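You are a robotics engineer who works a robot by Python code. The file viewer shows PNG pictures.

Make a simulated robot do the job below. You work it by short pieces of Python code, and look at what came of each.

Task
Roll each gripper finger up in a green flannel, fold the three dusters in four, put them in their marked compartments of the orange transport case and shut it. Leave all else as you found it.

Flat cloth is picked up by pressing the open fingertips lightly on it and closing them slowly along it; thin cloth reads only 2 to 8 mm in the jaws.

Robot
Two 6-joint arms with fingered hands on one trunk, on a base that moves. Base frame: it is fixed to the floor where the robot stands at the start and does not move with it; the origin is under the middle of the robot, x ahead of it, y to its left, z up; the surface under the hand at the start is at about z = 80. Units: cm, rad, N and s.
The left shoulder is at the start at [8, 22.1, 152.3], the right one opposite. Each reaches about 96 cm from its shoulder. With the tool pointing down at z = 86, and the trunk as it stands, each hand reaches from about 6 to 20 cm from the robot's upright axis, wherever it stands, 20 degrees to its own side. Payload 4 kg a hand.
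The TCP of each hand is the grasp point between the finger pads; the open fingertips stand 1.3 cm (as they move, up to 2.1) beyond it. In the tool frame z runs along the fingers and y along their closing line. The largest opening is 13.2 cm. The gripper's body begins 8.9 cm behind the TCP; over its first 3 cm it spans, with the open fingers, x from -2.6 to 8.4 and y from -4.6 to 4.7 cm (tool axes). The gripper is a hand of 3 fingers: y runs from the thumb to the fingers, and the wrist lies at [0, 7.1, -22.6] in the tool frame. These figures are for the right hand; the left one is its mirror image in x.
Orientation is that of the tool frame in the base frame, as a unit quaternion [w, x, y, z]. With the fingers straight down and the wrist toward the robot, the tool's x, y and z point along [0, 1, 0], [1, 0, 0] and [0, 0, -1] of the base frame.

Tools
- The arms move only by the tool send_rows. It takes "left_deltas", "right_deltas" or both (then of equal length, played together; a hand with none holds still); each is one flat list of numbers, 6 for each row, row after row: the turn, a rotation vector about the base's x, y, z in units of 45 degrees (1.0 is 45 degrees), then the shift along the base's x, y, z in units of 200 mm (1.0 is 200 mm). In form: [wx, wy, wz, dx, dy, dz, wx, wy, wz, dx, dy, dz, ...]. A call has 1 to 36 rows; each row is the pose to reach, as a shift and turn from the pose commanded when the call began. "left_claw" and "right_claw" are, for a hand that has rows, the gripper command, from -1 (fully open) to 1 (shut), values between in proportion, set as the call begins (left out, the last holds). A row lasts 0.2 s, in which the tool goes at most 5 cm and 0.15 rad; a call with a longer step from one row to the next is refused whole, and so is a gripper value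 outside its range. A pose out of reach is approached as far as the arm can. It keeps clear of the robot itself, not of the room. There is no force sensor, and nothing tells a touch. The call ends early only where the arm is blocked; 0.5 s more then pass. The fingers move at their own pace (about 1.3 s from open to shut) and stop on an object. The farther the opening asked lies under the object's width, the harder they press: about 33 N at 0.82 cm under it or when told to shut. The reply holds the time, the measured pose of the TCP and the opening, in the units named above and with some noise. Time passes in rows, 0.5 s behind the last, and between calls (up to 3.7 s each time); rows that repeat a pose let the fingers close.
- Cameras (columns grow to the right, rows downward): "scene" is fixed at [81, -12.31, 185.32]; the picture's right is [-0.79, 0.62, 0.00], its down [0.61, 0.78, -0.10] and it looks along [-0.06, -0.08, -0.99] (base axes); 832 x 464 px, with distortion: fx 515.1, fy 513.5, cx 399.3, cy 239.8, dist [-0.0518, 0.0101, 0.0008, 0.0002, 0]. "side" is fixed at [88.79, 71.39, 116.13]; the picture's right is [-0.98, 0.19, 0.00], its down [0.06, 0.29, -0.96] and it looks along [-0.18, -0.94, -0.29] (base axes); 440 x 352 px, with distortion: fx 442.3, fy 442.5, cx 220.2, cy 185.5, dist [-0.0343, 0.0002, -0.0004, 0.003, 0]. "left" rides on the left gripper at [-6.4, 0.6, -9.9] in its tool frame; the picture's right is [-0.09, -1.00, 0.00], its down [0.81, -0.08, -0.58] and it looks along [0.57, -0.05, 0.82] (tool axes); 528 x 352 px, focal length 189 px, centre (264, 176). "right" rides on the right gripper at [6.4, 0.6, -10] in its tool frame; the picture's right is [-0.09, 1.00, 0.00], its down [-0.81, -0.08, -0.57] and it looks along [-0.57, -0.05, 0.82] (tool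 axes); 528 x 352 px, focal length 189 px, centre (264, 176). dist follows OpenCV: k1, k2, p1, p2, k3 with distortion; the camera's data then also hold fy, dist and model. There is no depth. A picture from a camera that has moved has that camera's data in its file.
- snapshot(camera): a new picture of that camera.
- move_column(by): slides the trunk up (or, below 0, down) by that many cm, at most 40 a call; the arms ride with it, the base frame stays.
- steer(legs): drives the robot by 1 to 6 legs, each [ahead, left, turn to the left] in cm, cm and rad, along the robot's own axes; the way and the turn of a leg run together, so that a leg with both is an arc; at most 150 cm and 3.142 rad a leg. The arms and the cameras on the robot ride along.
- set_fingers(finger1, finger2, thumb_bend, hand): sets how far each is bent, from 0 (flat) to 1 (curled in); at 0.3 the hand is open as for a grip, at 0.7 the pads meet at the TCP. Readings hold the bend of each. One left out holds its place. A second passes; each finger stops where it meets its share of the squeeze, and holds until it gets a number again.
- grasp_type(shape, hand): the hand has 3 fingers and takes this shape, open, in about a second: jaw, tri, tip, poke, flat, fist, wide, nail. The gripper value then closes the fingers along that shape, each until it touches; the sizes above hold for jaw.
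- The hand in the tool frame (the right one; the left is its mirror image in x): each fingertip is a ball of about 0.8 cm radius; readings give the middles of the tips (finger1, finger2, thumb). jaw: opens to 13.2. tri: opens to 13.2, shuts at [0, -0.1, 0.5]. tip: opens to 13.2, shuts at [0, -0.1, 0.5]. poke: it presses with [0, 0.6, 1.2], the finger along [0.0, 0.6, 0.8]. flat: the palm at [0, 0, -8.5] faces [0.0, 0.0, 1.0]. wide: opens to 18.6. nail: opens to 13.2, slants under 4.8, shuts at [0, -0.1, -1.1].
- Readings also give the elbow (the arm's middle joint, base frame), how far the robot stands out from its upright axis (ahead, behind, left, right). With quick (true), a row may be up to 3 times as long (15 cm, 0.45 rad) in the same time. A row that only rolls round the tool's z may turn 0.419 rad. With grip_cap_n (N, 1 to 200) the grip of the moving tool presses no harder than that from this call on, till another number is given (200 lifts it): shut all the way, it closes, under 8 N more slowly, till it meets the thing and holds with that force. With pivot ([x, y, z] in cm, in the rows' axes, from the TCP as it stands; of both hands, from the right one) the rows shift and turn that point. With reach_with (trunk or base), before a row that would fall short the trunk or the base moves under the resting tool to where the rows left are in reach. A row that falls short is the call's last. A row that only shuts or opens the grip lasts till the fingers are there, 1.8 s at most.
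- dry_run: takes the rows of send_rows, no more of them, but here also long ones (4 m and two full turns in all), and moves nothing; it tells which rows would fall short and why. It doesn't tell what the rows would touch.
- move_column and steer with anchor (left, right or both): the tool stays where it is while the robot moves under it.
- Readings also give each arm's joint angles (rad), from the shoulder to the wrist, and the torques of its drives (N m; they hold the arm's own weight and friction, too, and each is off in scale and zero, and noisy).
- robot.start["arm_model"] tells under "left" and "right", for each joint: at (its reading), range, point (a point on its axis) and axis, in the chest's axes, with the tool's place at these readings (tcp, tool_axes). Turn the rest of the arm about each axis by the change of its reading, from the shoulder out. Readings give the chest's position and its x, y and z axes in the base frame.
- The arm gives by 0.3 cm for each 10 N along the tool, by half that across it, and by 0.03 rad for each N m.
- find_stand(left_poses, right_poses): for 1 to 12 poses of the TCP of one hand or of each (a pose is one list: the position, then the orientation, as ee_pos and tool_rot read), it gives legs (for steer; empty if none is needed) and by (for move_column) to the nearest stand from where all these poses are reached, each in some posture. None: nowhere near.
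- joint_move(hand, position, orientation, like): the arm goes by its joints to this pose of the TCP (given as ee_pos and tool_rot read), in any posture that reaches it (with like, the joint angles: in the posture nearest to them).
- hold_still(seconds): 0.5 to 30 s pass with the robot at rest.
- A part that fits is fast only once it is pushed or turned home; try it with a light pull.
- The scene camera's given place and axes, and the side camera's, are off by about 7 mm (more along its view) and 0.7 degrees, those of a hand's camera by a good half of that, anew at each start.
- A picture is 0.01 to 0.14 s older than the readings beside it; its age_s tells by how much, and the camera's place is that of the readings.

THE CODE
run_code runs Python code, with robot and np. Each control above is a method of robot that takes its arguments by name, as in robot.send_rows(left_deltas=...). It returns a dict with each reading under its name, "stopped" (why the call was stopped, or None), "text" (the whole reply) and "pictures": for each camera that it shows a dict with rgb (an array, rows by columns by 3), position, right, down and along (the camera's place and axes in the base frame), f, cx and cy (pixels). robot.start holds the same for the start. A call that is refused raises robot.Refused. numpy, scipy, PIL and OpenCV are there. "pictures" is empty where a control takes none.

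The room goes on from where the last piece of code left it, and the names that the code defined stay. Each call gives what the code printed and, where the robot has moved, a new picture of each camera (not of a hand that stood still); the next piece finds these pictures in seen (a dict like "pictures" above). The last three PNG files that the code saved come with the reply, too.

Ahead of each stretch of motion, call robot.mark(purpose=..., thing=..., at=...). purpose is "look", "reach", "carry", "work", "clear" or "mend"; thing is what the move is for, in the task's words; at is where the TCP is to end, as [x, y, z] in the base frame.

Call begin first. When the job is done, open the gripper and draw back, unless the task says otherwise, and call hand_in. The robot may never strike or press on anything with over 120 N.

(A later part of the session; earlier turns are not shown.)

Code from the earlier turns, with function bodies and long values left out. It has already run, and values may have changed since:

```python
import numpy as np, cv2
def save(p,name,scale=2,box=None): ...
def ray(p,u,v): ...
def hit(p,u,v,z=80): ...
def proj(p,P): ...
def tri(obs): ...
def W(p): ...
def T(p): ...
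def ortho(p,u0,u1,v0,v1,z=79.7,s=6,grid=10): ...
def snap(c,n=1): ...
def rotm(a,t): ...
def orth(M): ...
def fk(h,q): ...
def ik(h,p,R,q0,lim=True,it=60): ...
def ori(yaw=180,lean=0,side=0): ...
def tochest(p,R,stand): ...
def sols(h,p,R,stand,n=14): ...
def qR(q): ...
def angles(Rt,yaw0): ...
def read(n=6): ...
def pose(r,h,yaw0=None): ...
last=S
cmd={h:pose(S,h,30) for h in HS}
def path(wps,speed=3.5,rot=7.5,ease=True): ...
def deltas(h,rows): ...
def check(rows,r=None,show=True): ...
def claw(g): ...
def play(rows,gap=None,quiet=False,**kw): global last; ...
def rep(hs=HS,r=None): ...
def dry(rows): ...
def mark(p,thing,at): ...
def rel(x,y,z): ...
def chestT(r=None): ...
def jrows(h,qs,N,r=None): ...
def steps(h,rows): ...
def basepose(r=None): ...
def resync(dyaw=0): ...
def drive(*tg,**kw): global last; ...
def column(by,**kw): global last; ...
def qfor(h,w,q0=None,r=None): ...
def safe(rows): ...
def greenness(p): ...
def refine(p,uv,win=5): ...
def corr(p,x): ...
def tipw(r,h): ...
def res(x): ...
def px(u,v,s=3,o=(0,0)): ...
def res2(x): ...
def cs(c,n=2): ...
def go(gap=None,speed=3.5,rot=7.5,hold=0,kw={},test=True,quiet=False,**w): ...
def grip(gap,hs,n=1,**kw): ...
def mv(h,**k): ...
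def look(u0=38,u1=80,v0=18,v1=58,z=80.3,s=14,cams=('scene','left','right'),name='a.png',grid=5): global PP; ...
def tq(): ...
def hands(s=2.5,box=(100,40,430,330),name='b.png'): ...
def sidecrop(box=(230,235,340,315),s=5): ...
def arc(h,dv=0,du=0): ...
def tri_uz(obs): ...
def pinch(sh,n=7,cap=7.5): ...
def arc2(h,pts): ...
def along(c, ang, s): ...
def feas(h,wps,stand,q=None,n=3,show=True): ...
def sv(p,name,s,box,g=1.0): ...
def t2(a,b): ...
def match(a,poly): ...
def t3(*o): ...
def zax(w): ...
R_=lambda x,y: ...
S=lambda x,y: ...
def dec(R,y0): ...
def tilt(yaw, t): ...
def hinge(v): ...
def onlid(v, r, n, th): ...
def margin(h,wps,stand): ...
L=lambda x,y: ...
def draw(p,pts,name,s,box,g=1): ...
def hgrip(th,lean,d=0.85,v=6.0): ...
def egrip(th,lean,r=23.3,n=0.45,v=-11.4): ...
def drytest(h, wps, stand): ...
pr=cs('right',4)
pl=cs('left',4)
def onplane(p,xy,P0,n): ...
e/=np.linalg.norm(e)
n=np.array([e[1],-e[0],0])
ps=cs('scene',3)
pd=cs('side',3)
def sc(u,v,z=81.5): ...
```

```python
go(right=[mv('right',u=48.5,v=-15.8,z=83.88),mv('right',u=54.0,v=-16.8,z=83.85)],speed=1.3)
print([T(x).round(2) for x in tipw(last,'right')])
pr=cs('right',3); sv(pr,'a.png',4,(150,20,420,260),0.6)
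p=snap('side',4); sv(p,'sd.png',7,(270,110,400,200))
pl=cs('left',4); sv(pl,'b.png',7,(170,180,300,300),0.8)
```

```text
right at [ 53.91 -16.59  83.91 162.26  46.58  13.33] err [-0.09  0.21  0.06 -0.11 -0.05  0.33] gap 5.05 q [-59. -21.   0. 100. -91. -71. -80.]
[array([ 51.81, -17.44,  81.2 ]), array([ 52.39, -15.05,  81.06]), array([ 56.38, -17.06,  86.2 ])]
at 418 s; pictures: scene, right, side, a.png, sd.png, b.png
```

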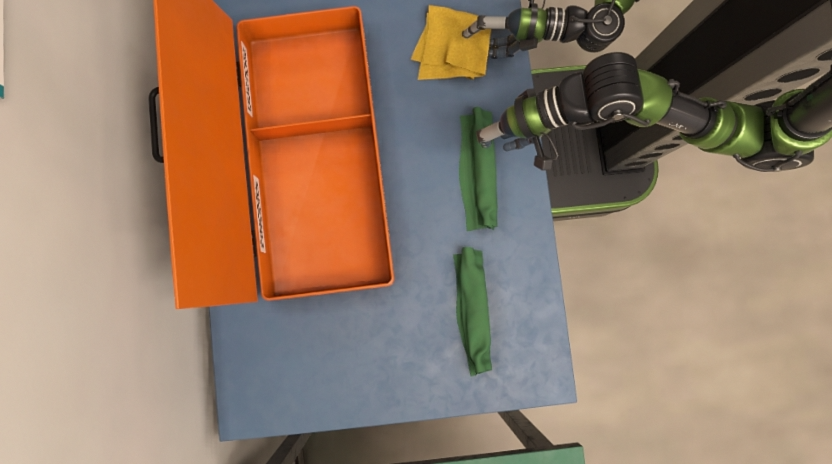

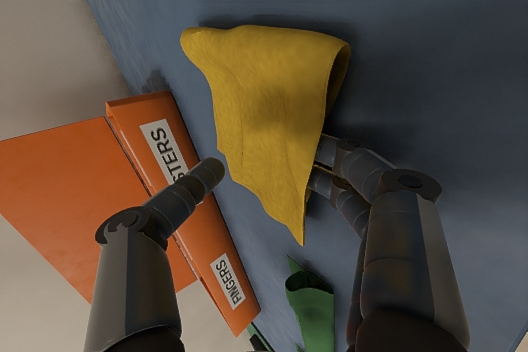

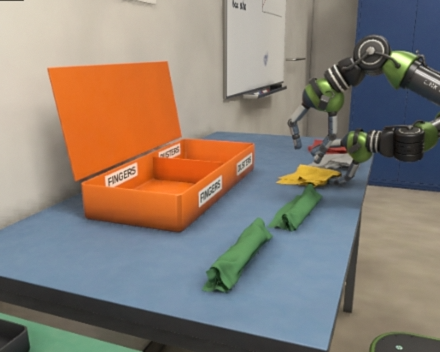

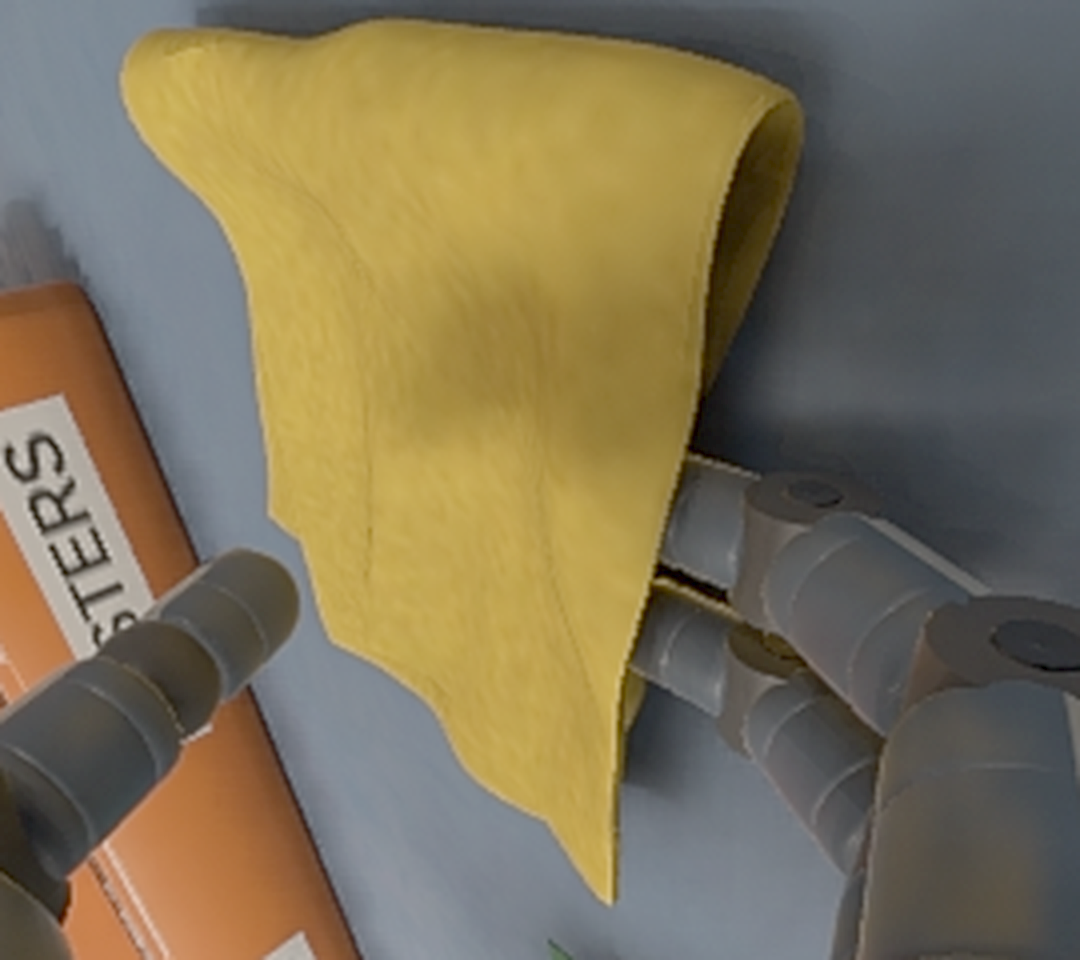

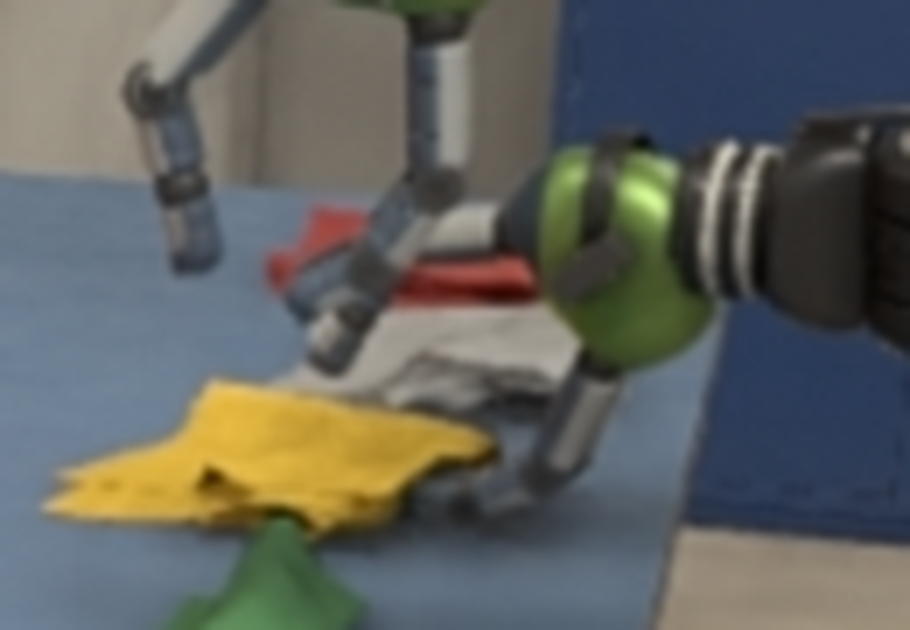

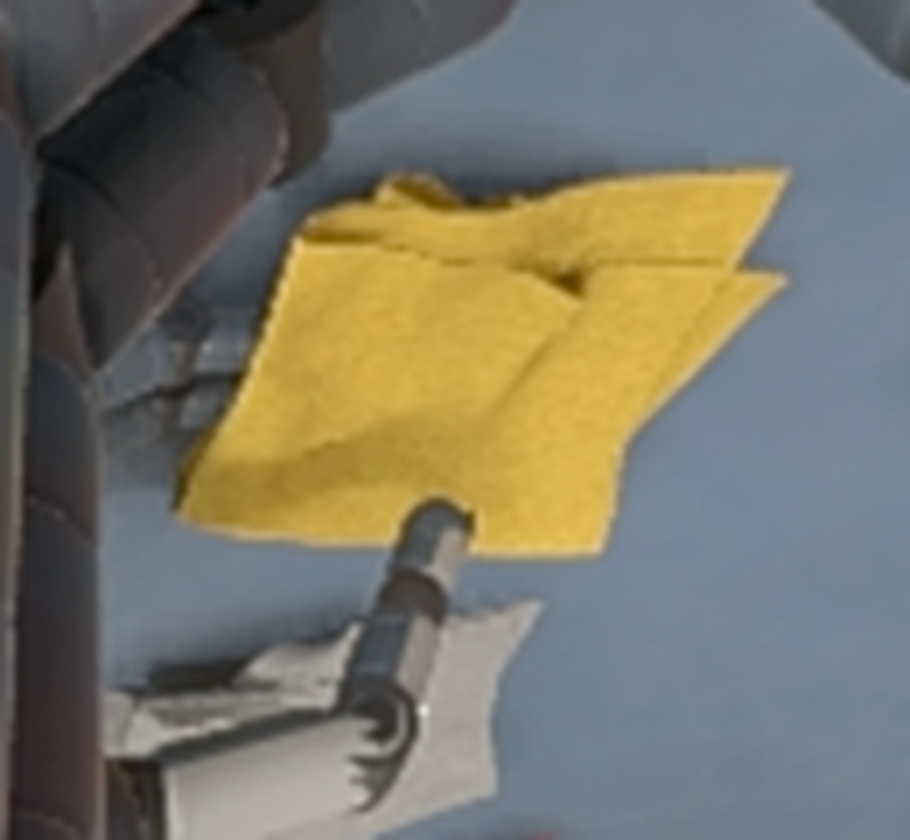

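```python
pd=cs('side',8); draw(pd,[T(x) for x in tipw(last,'right')],'sd.png',14,(290,150,365,195),0.6)
sv(pr,'a.png',9,(280,60,400,220),0.5)
```

```text
at 418 s; pictures: sd.png, a.png
```

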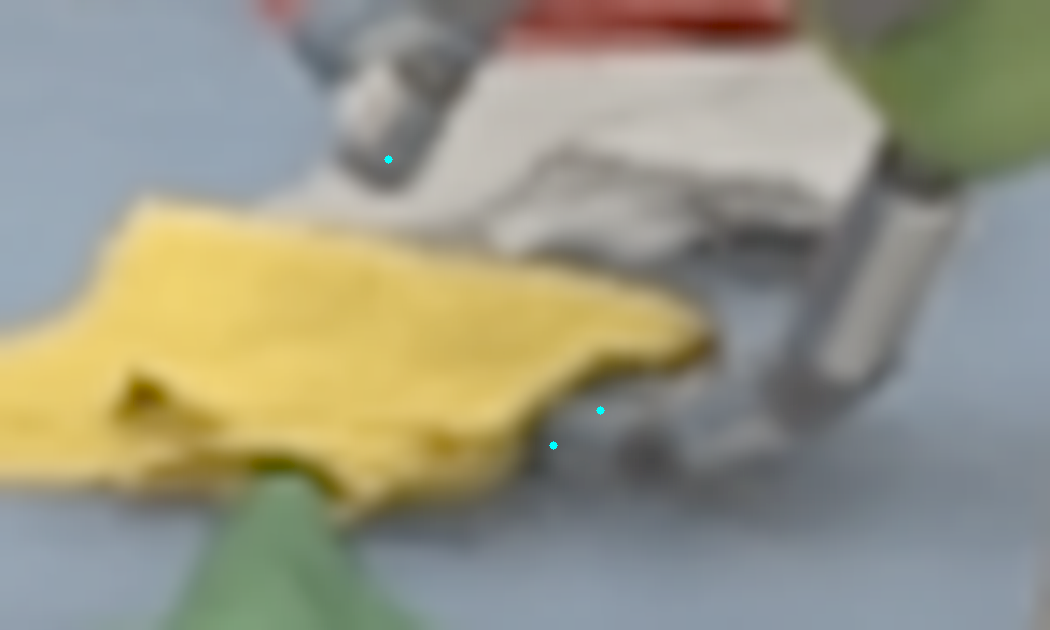

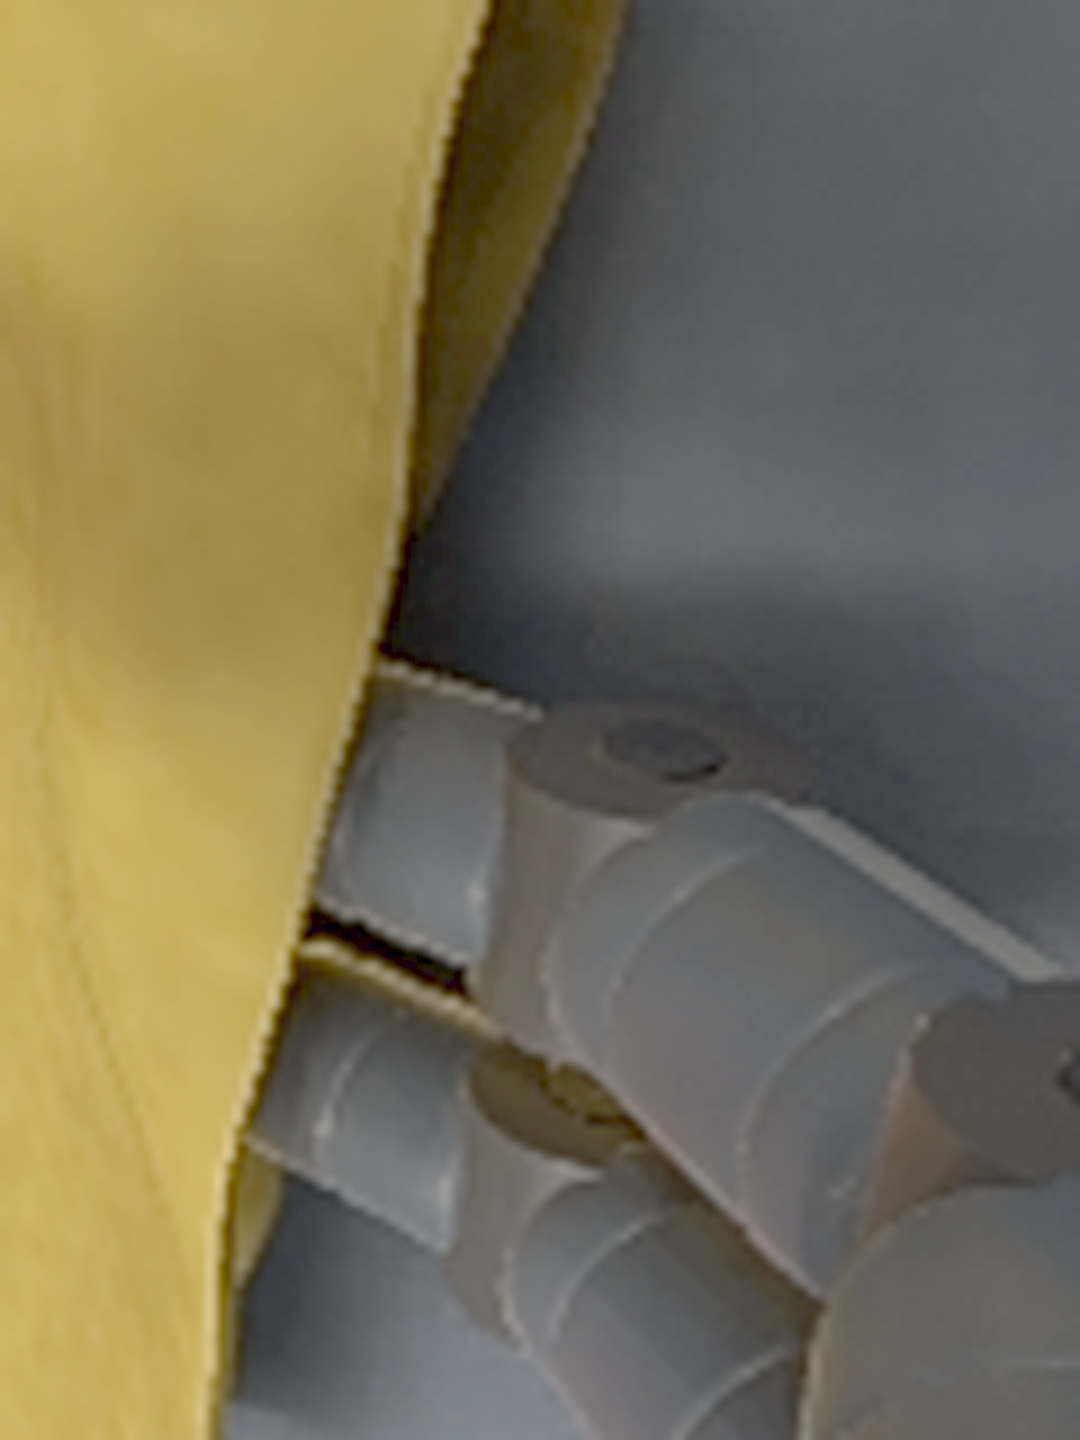

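```python
print(last['right_fingertips'], last['left_fingertips'])
def tipoff(gap,which):  # tool-frame centre of the finger pair / thumb
    return np.array([0,gap/2+0.8,0.5]) if which=='f' else np.array([0,-(gap/2+0.9),0.4])
def Rtab(o):return ori(*o)
print(Rtab(cmd['right'][3:])@tipoff(5.05,'f')+pose(last,'right')[:3], Rtab(cmd['right'][3:])@tipoff(5.05,'t')+pose(last,'right')[:3])
look(42,72,-32,-4,z=81.5,s=22,cams=('scene',),name='a.png',grid=2)
```

```text
[[1.26, 3.27, 0.42], [-1.2, 3.32, 0.56], [-0.05, -3.38, 0.34]] [[-1.18, 1.87, 0.55], [1.24, 1.93, 0.58], [-0.01, -2.02, 0.39]]
[ 52.09 -16.21  81.1 ] [ 56.44 -17.13  86.19]
at 418 s; pictures: a.png
```

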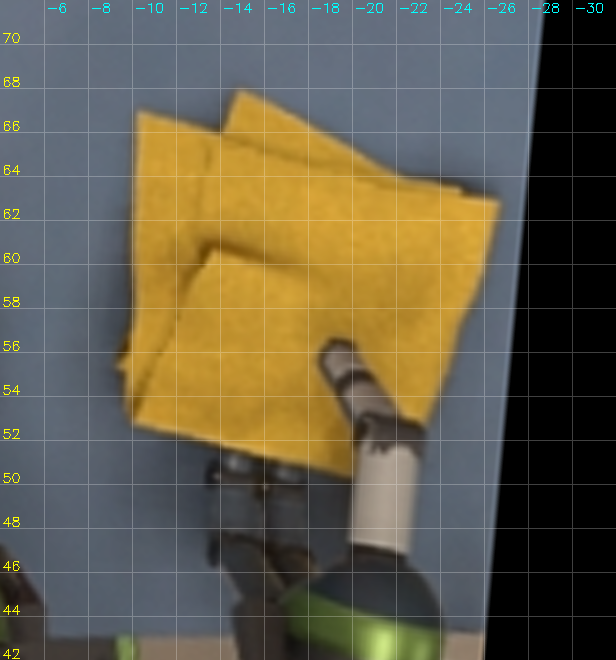

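```python
def byf(F,gap,o):return list(np.array(F,float)-ori(*o)@tipoff(gap,'f'))+list(o)
def byt(F,gap,o):return list(np.array(F,float)-ori(*o)@tipoff(gap,'t'))+list(o)
w1=[byf([52.15,-16.35,81.0],5.05,tilt(168,36)),byf([52.15,-16.35,80.92],5.05,tilt(168,22))]
w2=[byf([52.3,-16.4,80.88],3.2,tilt(168,16)),byf([52.3,-16.4,80.8],3.2,tilt(168,8))]
print(np.round(w1+w2,1))
go(right=w1,rot=7.5)
go(right=w2,gap=3.2,speed=1.2,rot=6)
print([T(x).round(2) for x in tipw(last,'right')]);tq()
pr=cs('right',3); sv(pr,'a.png',4,(150,20,420,260),0.6)
p=snap('side',4); sv(p,'sd.png',7,(270,110,400,200))
pl=cs('left',4); sv(pl,'b.png',7,(170,180,300,300),0.8)
```

```text
[[ 54.5 -16.8  83.4 165.3  35.1   8.6]
 [ 55.  -17.   82.6 167.1  21.5   4.8]
 [ 54.4 -16.9  82.  167.5  15.6   3.4]
 [ 54.6 -16.9  81.6 167.9   7.8   1.7]]
right at [ 55.04 -16.73  82.6  166.9   21.68   4.99] err [ 0.05  0.22 -0.03 -0.19  0.19  0.19] gap 5.05 q [ -44.  -17.    0.  110.  -56.  -62. -110.]
right at [ 54.56 -16.59  81.6  168.07   7.79   1.65] err [ 0.    0.29 -0.03  0.19 -0.03 -0.02] gap 2.49 q [ -36.  -13.    0.  110.  -37.  -66. -125.]
[array([ 53.02, -17.5 ,  81.12]), array([ 53.39, -15.07,  81.21]), array([ 55.73, -16.84,  81.74])]
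tq [ 0.51  0.78  0.2  12.15  0.05  0.9   0.22] [-1.49  5.69 -0.32  5.15 -0.53  0.22  0.11]
tips [-1.18  1.87  0.55  1.24  1.93  0.58 -0.01 -2.02  0.39] [ 1.2   1.38  0.29 -1.25  1.5   0.18  0.   -1.2   0.03]
at 421 s; pictures: scene, right, side, a.png, sd.png, b.png
```

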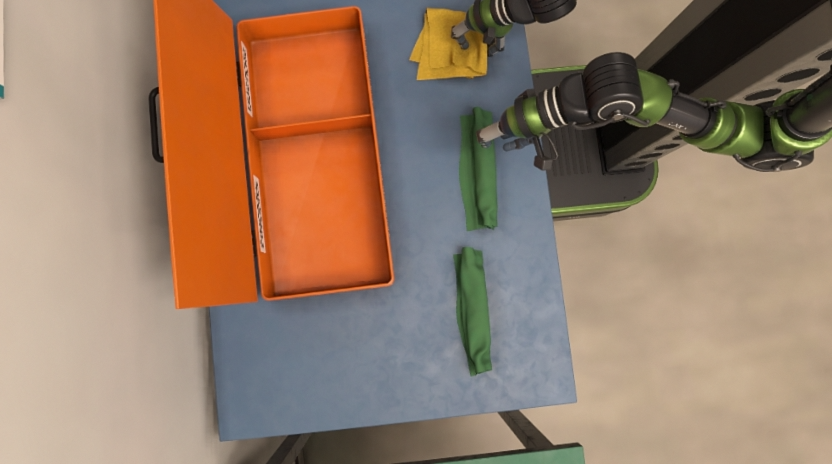

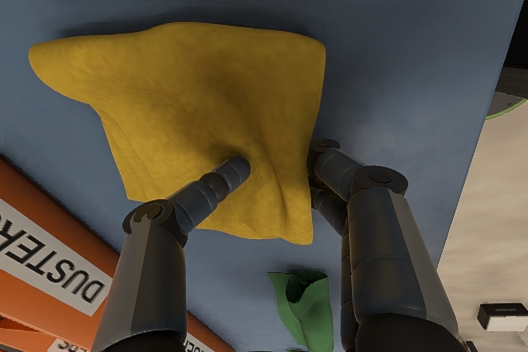

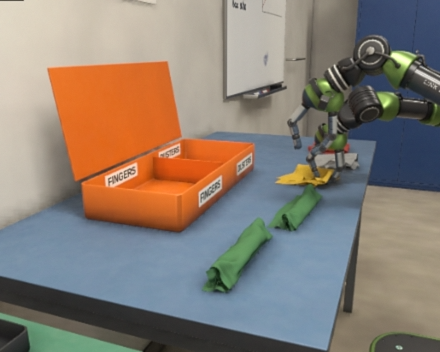

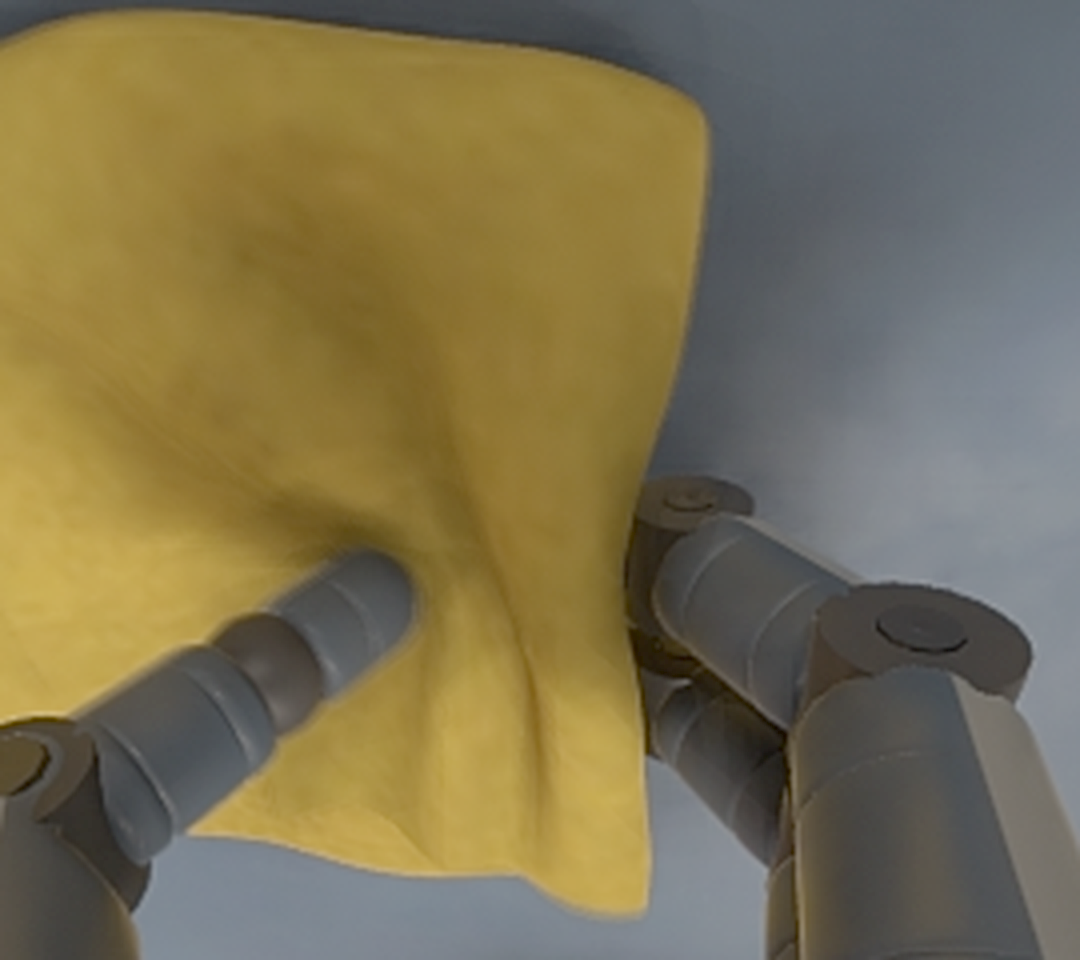

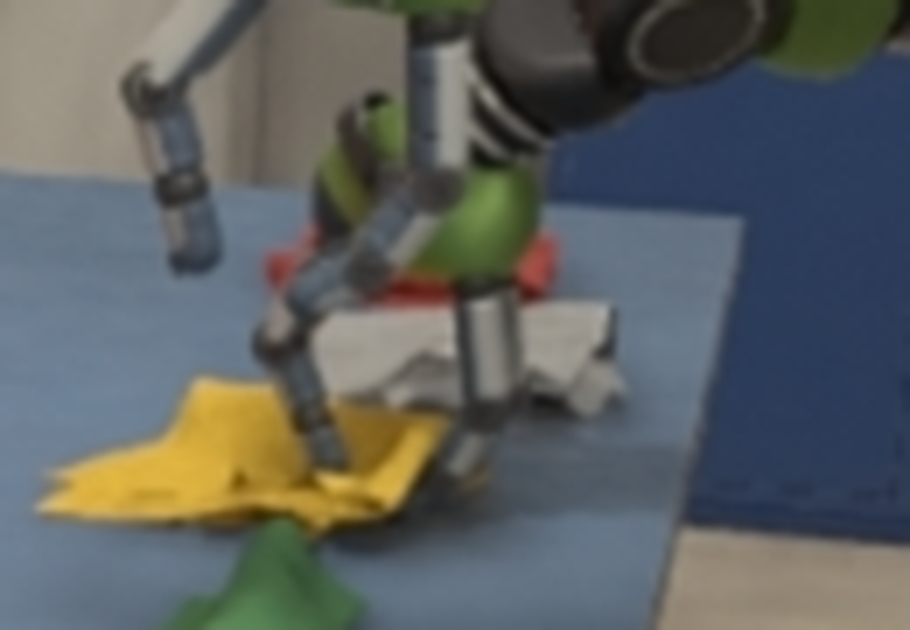

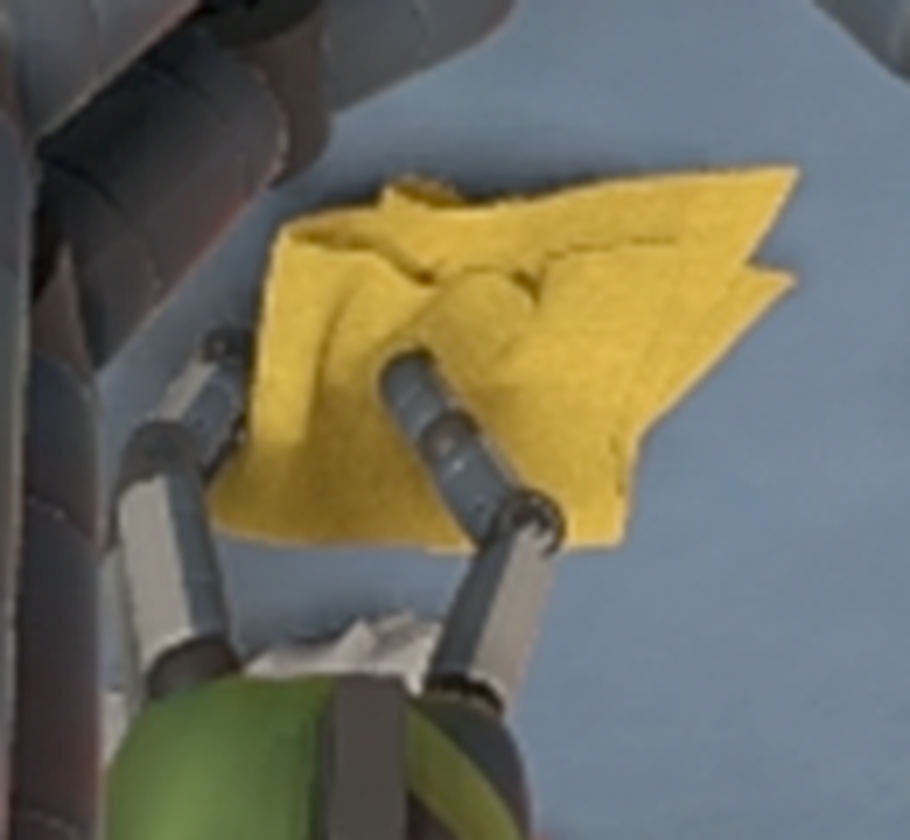

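```python
pd=cs('side',10); draw(pd,[T(x) for x in tipw(last,'right')],'sd.png',14,(290,150,365,195),0.6)
sv(pr,'a.png',7,(250,60,400,260),0.45)
r=robot.snapshot(camera='right');print([T(x).round(2) for x in tipw(r,'right')],r['right_fingertips'],r['right_finger_gap'],[k for k in r.keys() if 'bend' in k], r.get('right_finger bends'))
print(r['text'][:1500])
```

```text
Traceback (most recent call last):
  File "code149", line 4, in <module>
    r=robot.snapshot(camera='right');print([T(x).round(2) for x in tipw(r,'right')],r['right_fingertips'],r['right_finger_gap'],[k for k in r.keys() if 'bend' in k], r.get('right_finger bends'))
                                                                   ~~~~^^^^^^^^^^^
  File "code15", line 13, in tipw
    def tipw(r,h):return np.array(r[h+'_ee_pos'])+np.array(r[h+'_fingertips'])@qR(r[h+'_tool_rot']).T
                                  ~^^^^^^^^^^^^^
KeyError: 'right_ee_pos'
at 421 s; pictures: sd.png, a.png
```

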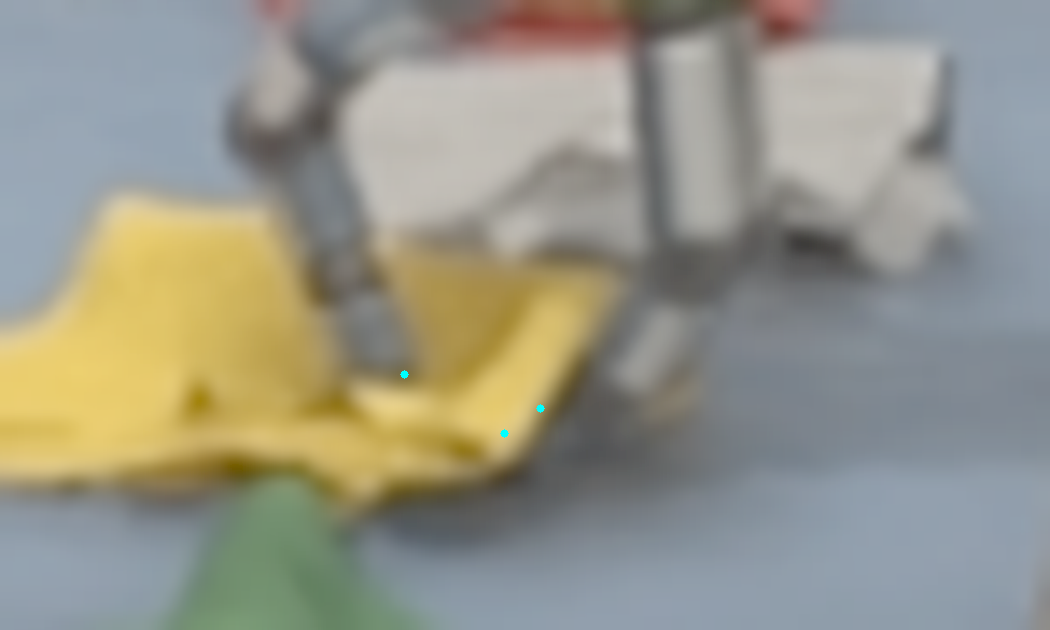

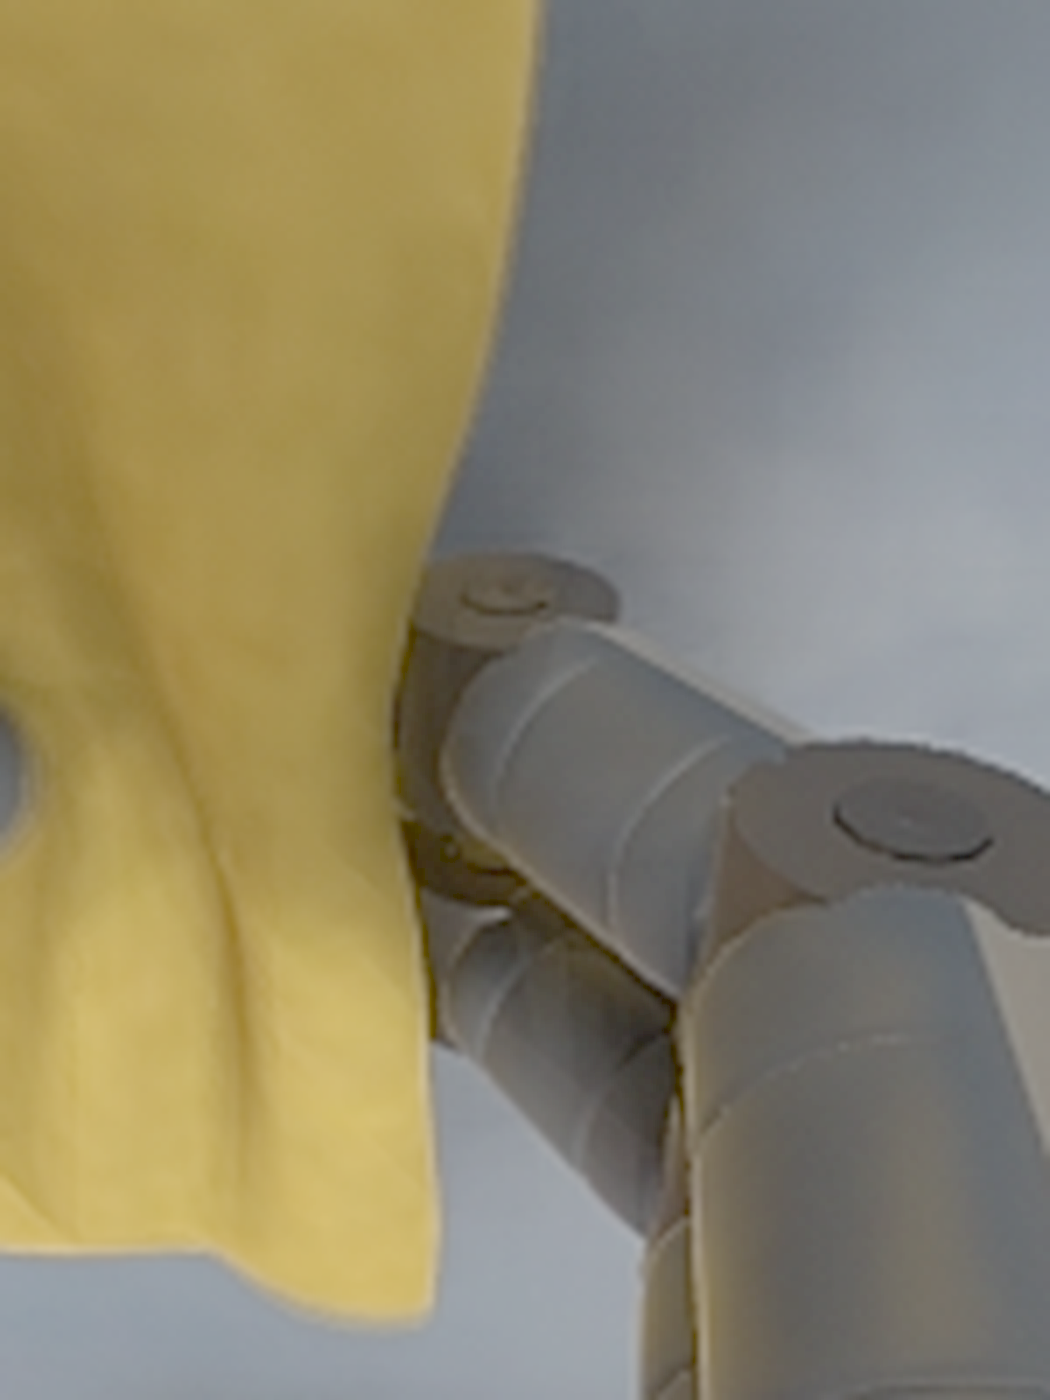

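```python
pinch({'right':(0.4,-0.1)},n=4,cap=7.5)
mark('carry','yellow duster to the DUSTERS compartment',[87.5,-12.3,83])
wp=[[56,-17.2,84.5]+list(tilt(168,10)),[59,-17.5,91]+list(tilt(169,16)),[62,-17,100,172,22,3]]
go(right=wp,speed=[1.5,2.5,3],kw={'grip_cap_n':15});tq()
hands(s=1.6,box=(0,0,528,352))
p=snap('side',4); sv(p,'sd.png',6,(240,70,380,200))
```

```text
right at [ 54.99 -16.75  81.54 168.07   7.89   1.72] err [ 0.03  0.23 -0.09  0.18  0.06  0.04] gap 1.1 q [ -36.  -13.    0.  110.  -37.  -65. -126.]
tq [ 0.6   0.15  0.25 11.89 -0.01  1.02  0.23] [-1.19  5.07 -0.43  4.82 -0.5   0.25  0.1 ]
tips [-1.18  1.87  0.55  1.24  1.93  0.58 -0.01 -2.02  0.39] [ 1.19  0.98  0.38 -1.15  1.07  0.42  0.05 -1.03  0.23]
right at [ 62.14 -16.65  99.93 172.05  22.06   2.87] err [ 0.14  0.35 -0.07  0.05  0.06 -0.13] gap 0.79 q [ -33.   -5.    0.  128.  -37.  -72. -145.]
tq [ 1.4   0.01 -0.29 12.16  0.04  1.05  0.23] [-1.13  8.46 -0.29  4.77 -0.45  0.6   0.06]
tips [-1.18  1.87  0.55  1.24  1.93  0.58 -0.01 -2.02  0.39] [ 1.21  0.86  0.42 -1.2   0.89  0.44  0.03 -0.74  0.11]
at 427 s; pictures: scene, right, side, b.png, sd.png
```

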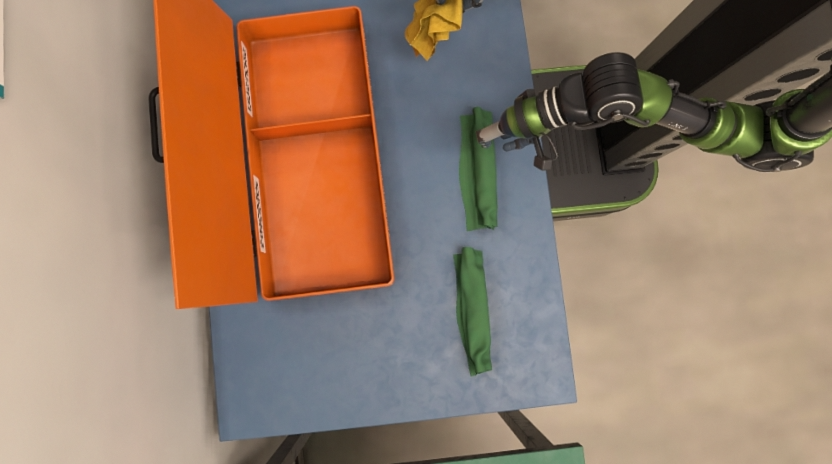

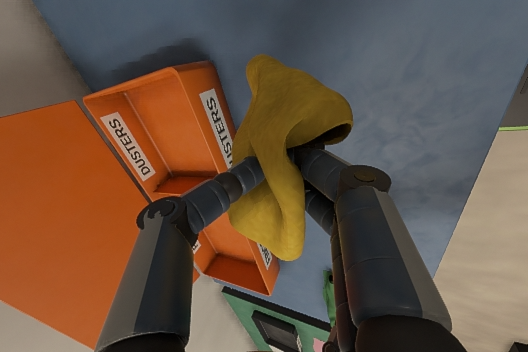

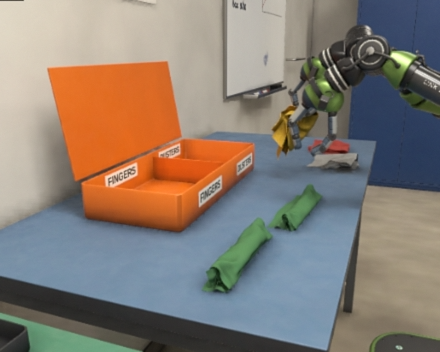

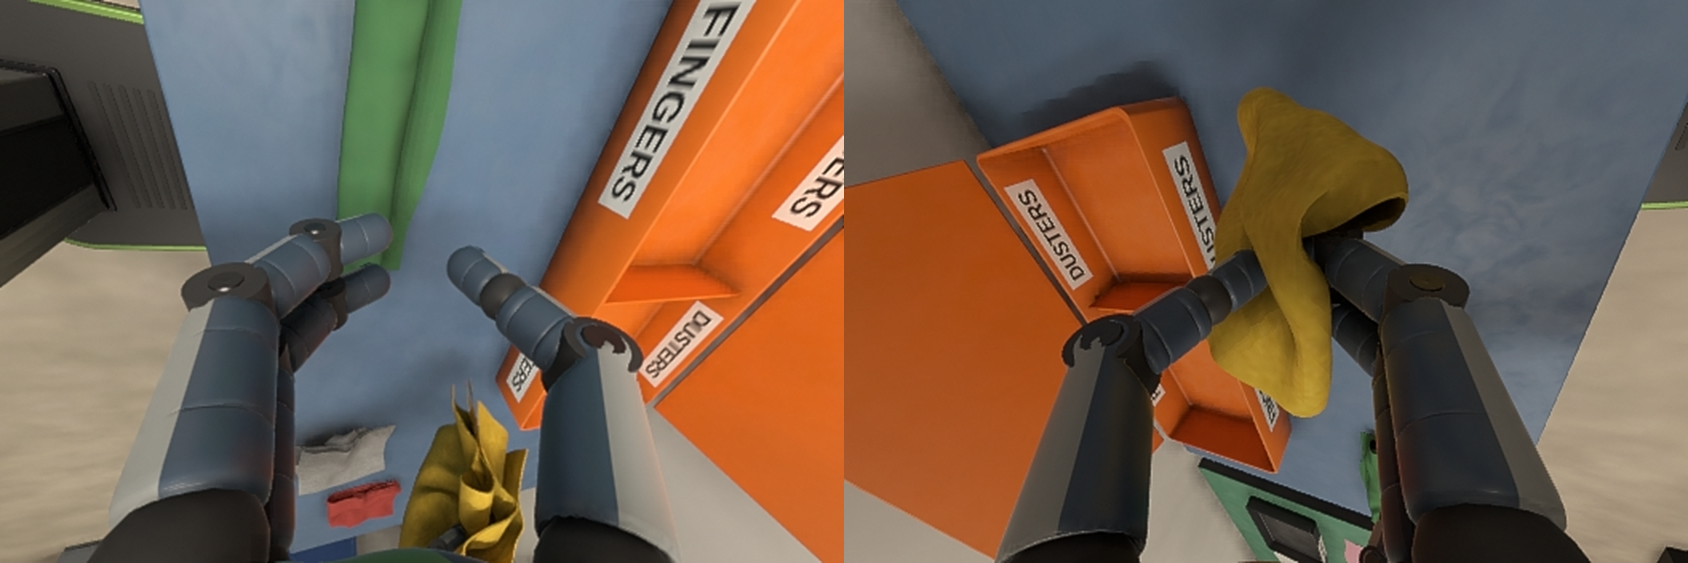

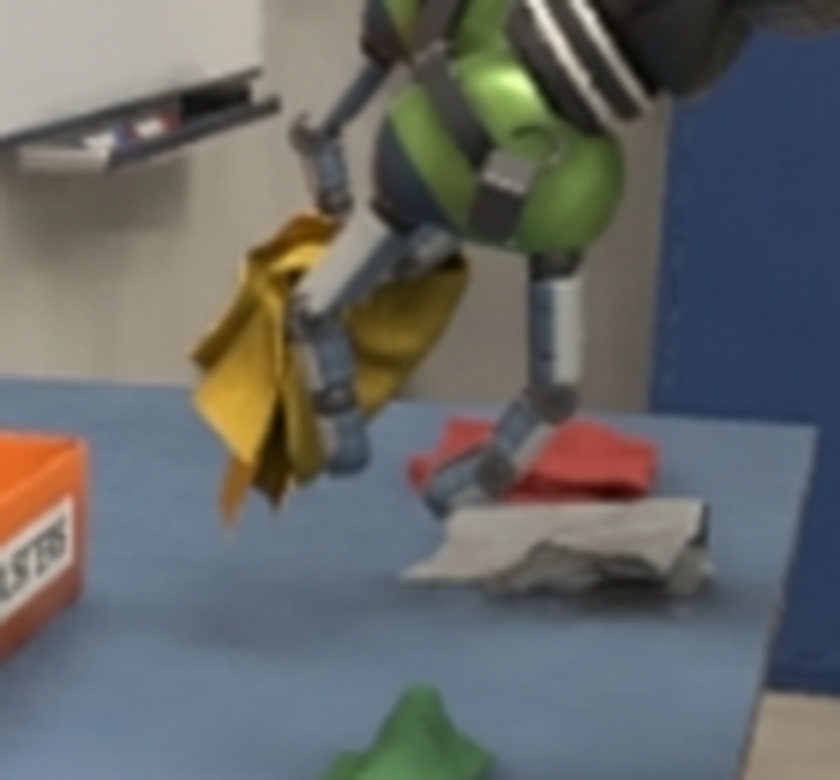

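```python
ps=cs('scene',4);pl=cs('left',4);pr=cs('right',4);pd=cs('side',6)
sv(ps,'sc.png',9,(385,0,500,75),0.7)
sv(pl,'a.png',8,(230,220,350,352),0.7)
sv(pr,'b.png',4,(170,30,400,280),0.6)
```

```text
at 427 s; pictures: sc.png, a.png, b.png
```

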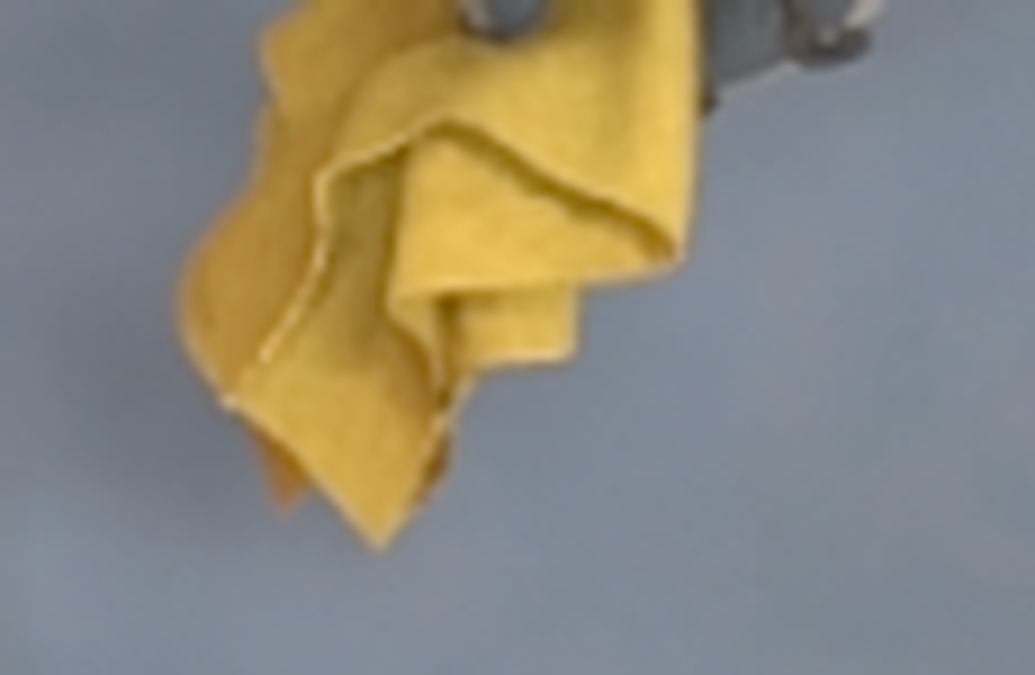

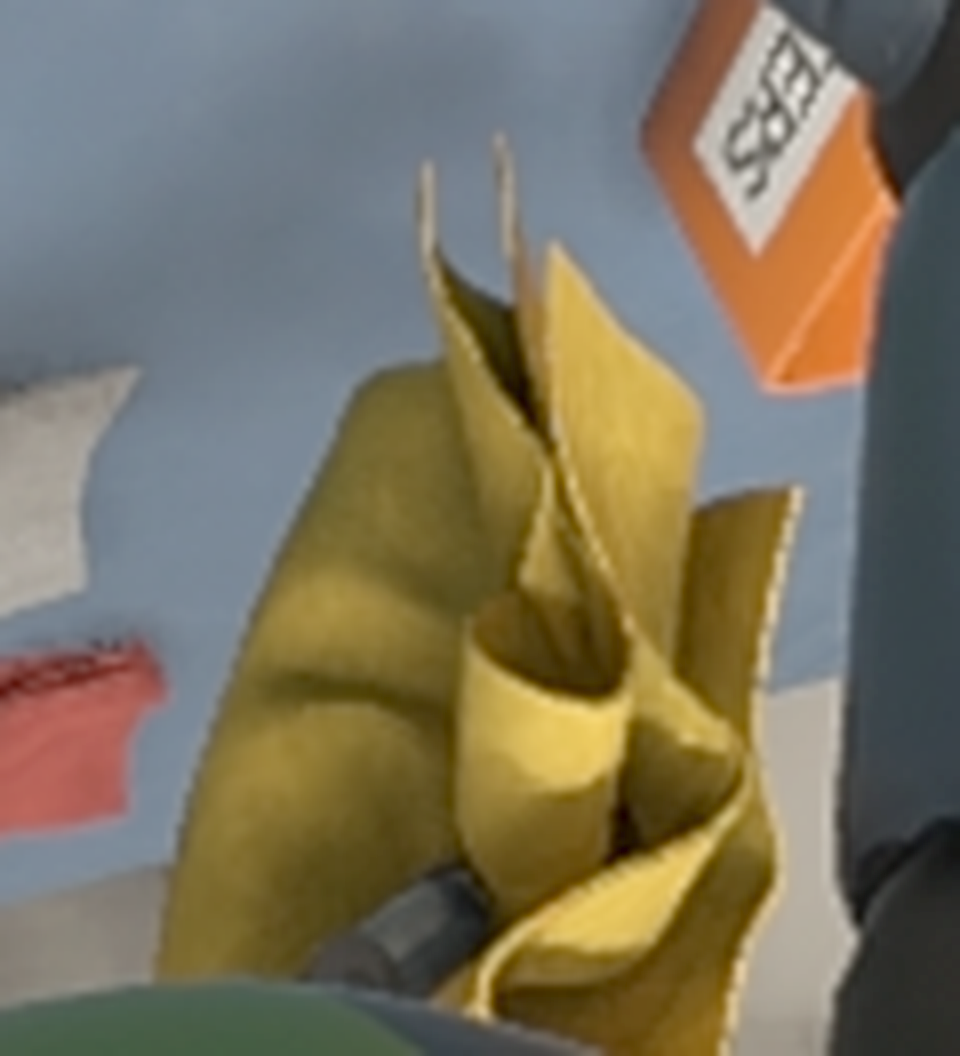

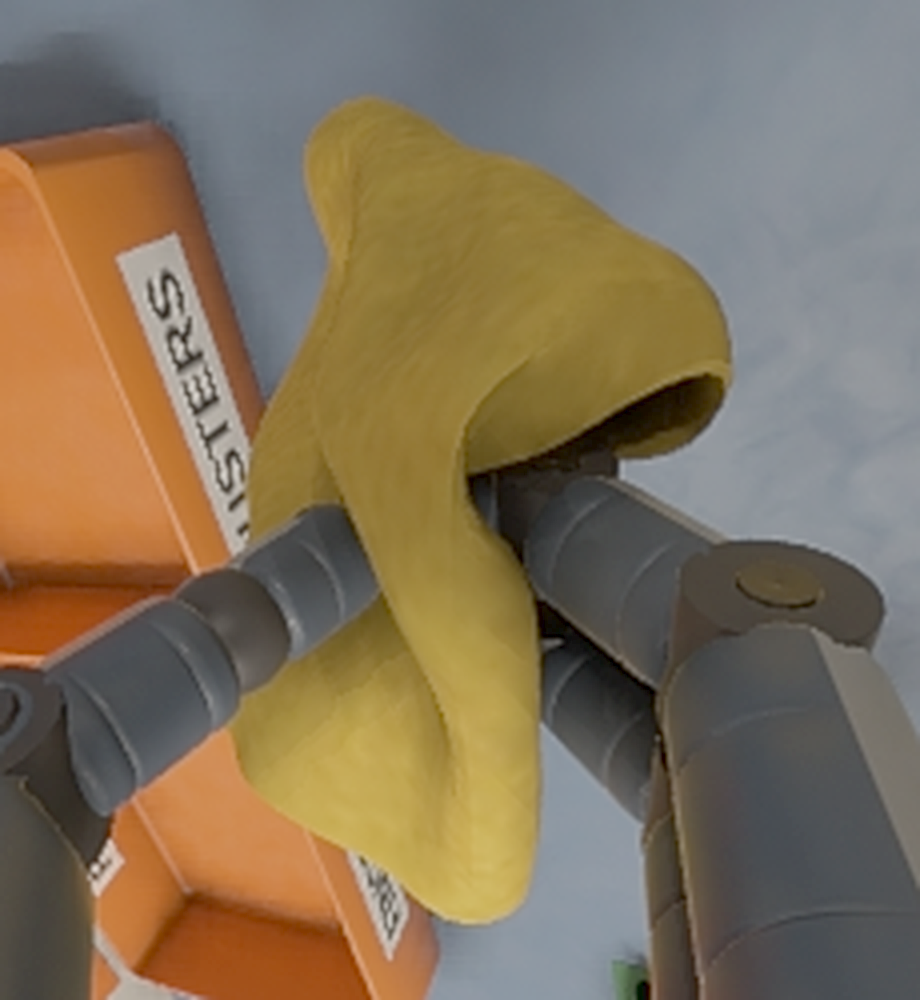

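```python
L=lambda x,y:(pl,*px(x,y,8,(230,220)));S=lambda x,y:(ps,*px(x,y,9,(385,0)));D=lambda x,y:(pd,*px(x,y,6,(240,70)));Rr=lambda x,y:(pr,*px(x,y,4,(170,30)))
print('low',t3(L(500,135),S(285,508)),t3(L(500,135),D(228,535)))
print('c2',t3(L(553,243),S(380,548)))
print('c3',t3(L(427,163),D(275,512)))
print('top corner',t3(L(800,490),S(232,402)),t3(L(800,490),D(193,355)))
print('O',t3(Rr(725,375),D(466,262)))
print('farO',t3(Rr(360,110),L(390,370)))
print('C1',t3(Rr(480,915),S(680,255)))
```

```text
low (array([ 67.03, -13.09,  86.47]), [0.02, 0.02]) (array([ 66.83, -12.62,  86.86]), [0.11, 0.11])
c2 (array([65.44, -9.94, 91.01]), [0.1, 0.1])
c3 (array([ 64.1 , -10.87,  88.53]), [0.23, 0.23])
top corner (array([ 68.62, -11.1 ,  95.77]), [0.03, 0.03]) (array([ 68.51, -11.03,  95.77]), [0.05, 0.05])
O (array([ 57.31, -19.24,  99.49]), [0.23, 0.23])
farO (array([ 66.61, -22.73,  86.73]), [0.12, 0.12])
C1 (array([ 60.52, -10.39, 101.62]), [0.21, 0.21])
at 427 s; pictures: none, as the robot has not moved
```

```python
wp=[[67,-15.8,104,175,23,2],[78,-13.5,104.7,180,24,0],[89,-12.6,102.5,181.5,26,0],[93.3,-12.6,95,181.5,28,0]]
rows=path({'right':wp},[3,3,3,2.2]);check(rows)
go(right=wp,speed=[3,3,3,2.2],hold=1)
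ps=cs('scene',3);sv(ps,'sc.png',6,(215,0,385,140),0.8)
hands(s=1.6,box=(0,0,528,352))
p=snap('side',4); sv(p,'sd.png',6,(120,60,280,200))
```

```text
right 15 rows; err 0.0 at 13 qmin [ -32.   -2.    0.   61.  -35.  -74. -159.] qmax [ -19.   35.    0.  128.  -22.  -33. -147.] maxstep 7.0 elbow zmin 102.5 wrist umax 76.5
right at [ 93.35 -12.4   94.78 181.9   28.06  -0.07] err [ 0.05  0.2  -0.22  0.4   0.06 -0.07] gap 0.75 q [ -19.   34.    0.   62.  -31.  -34. -147.]
at 431 s; pictures: scene, right, side, sc.png, b.png, sd.png
```

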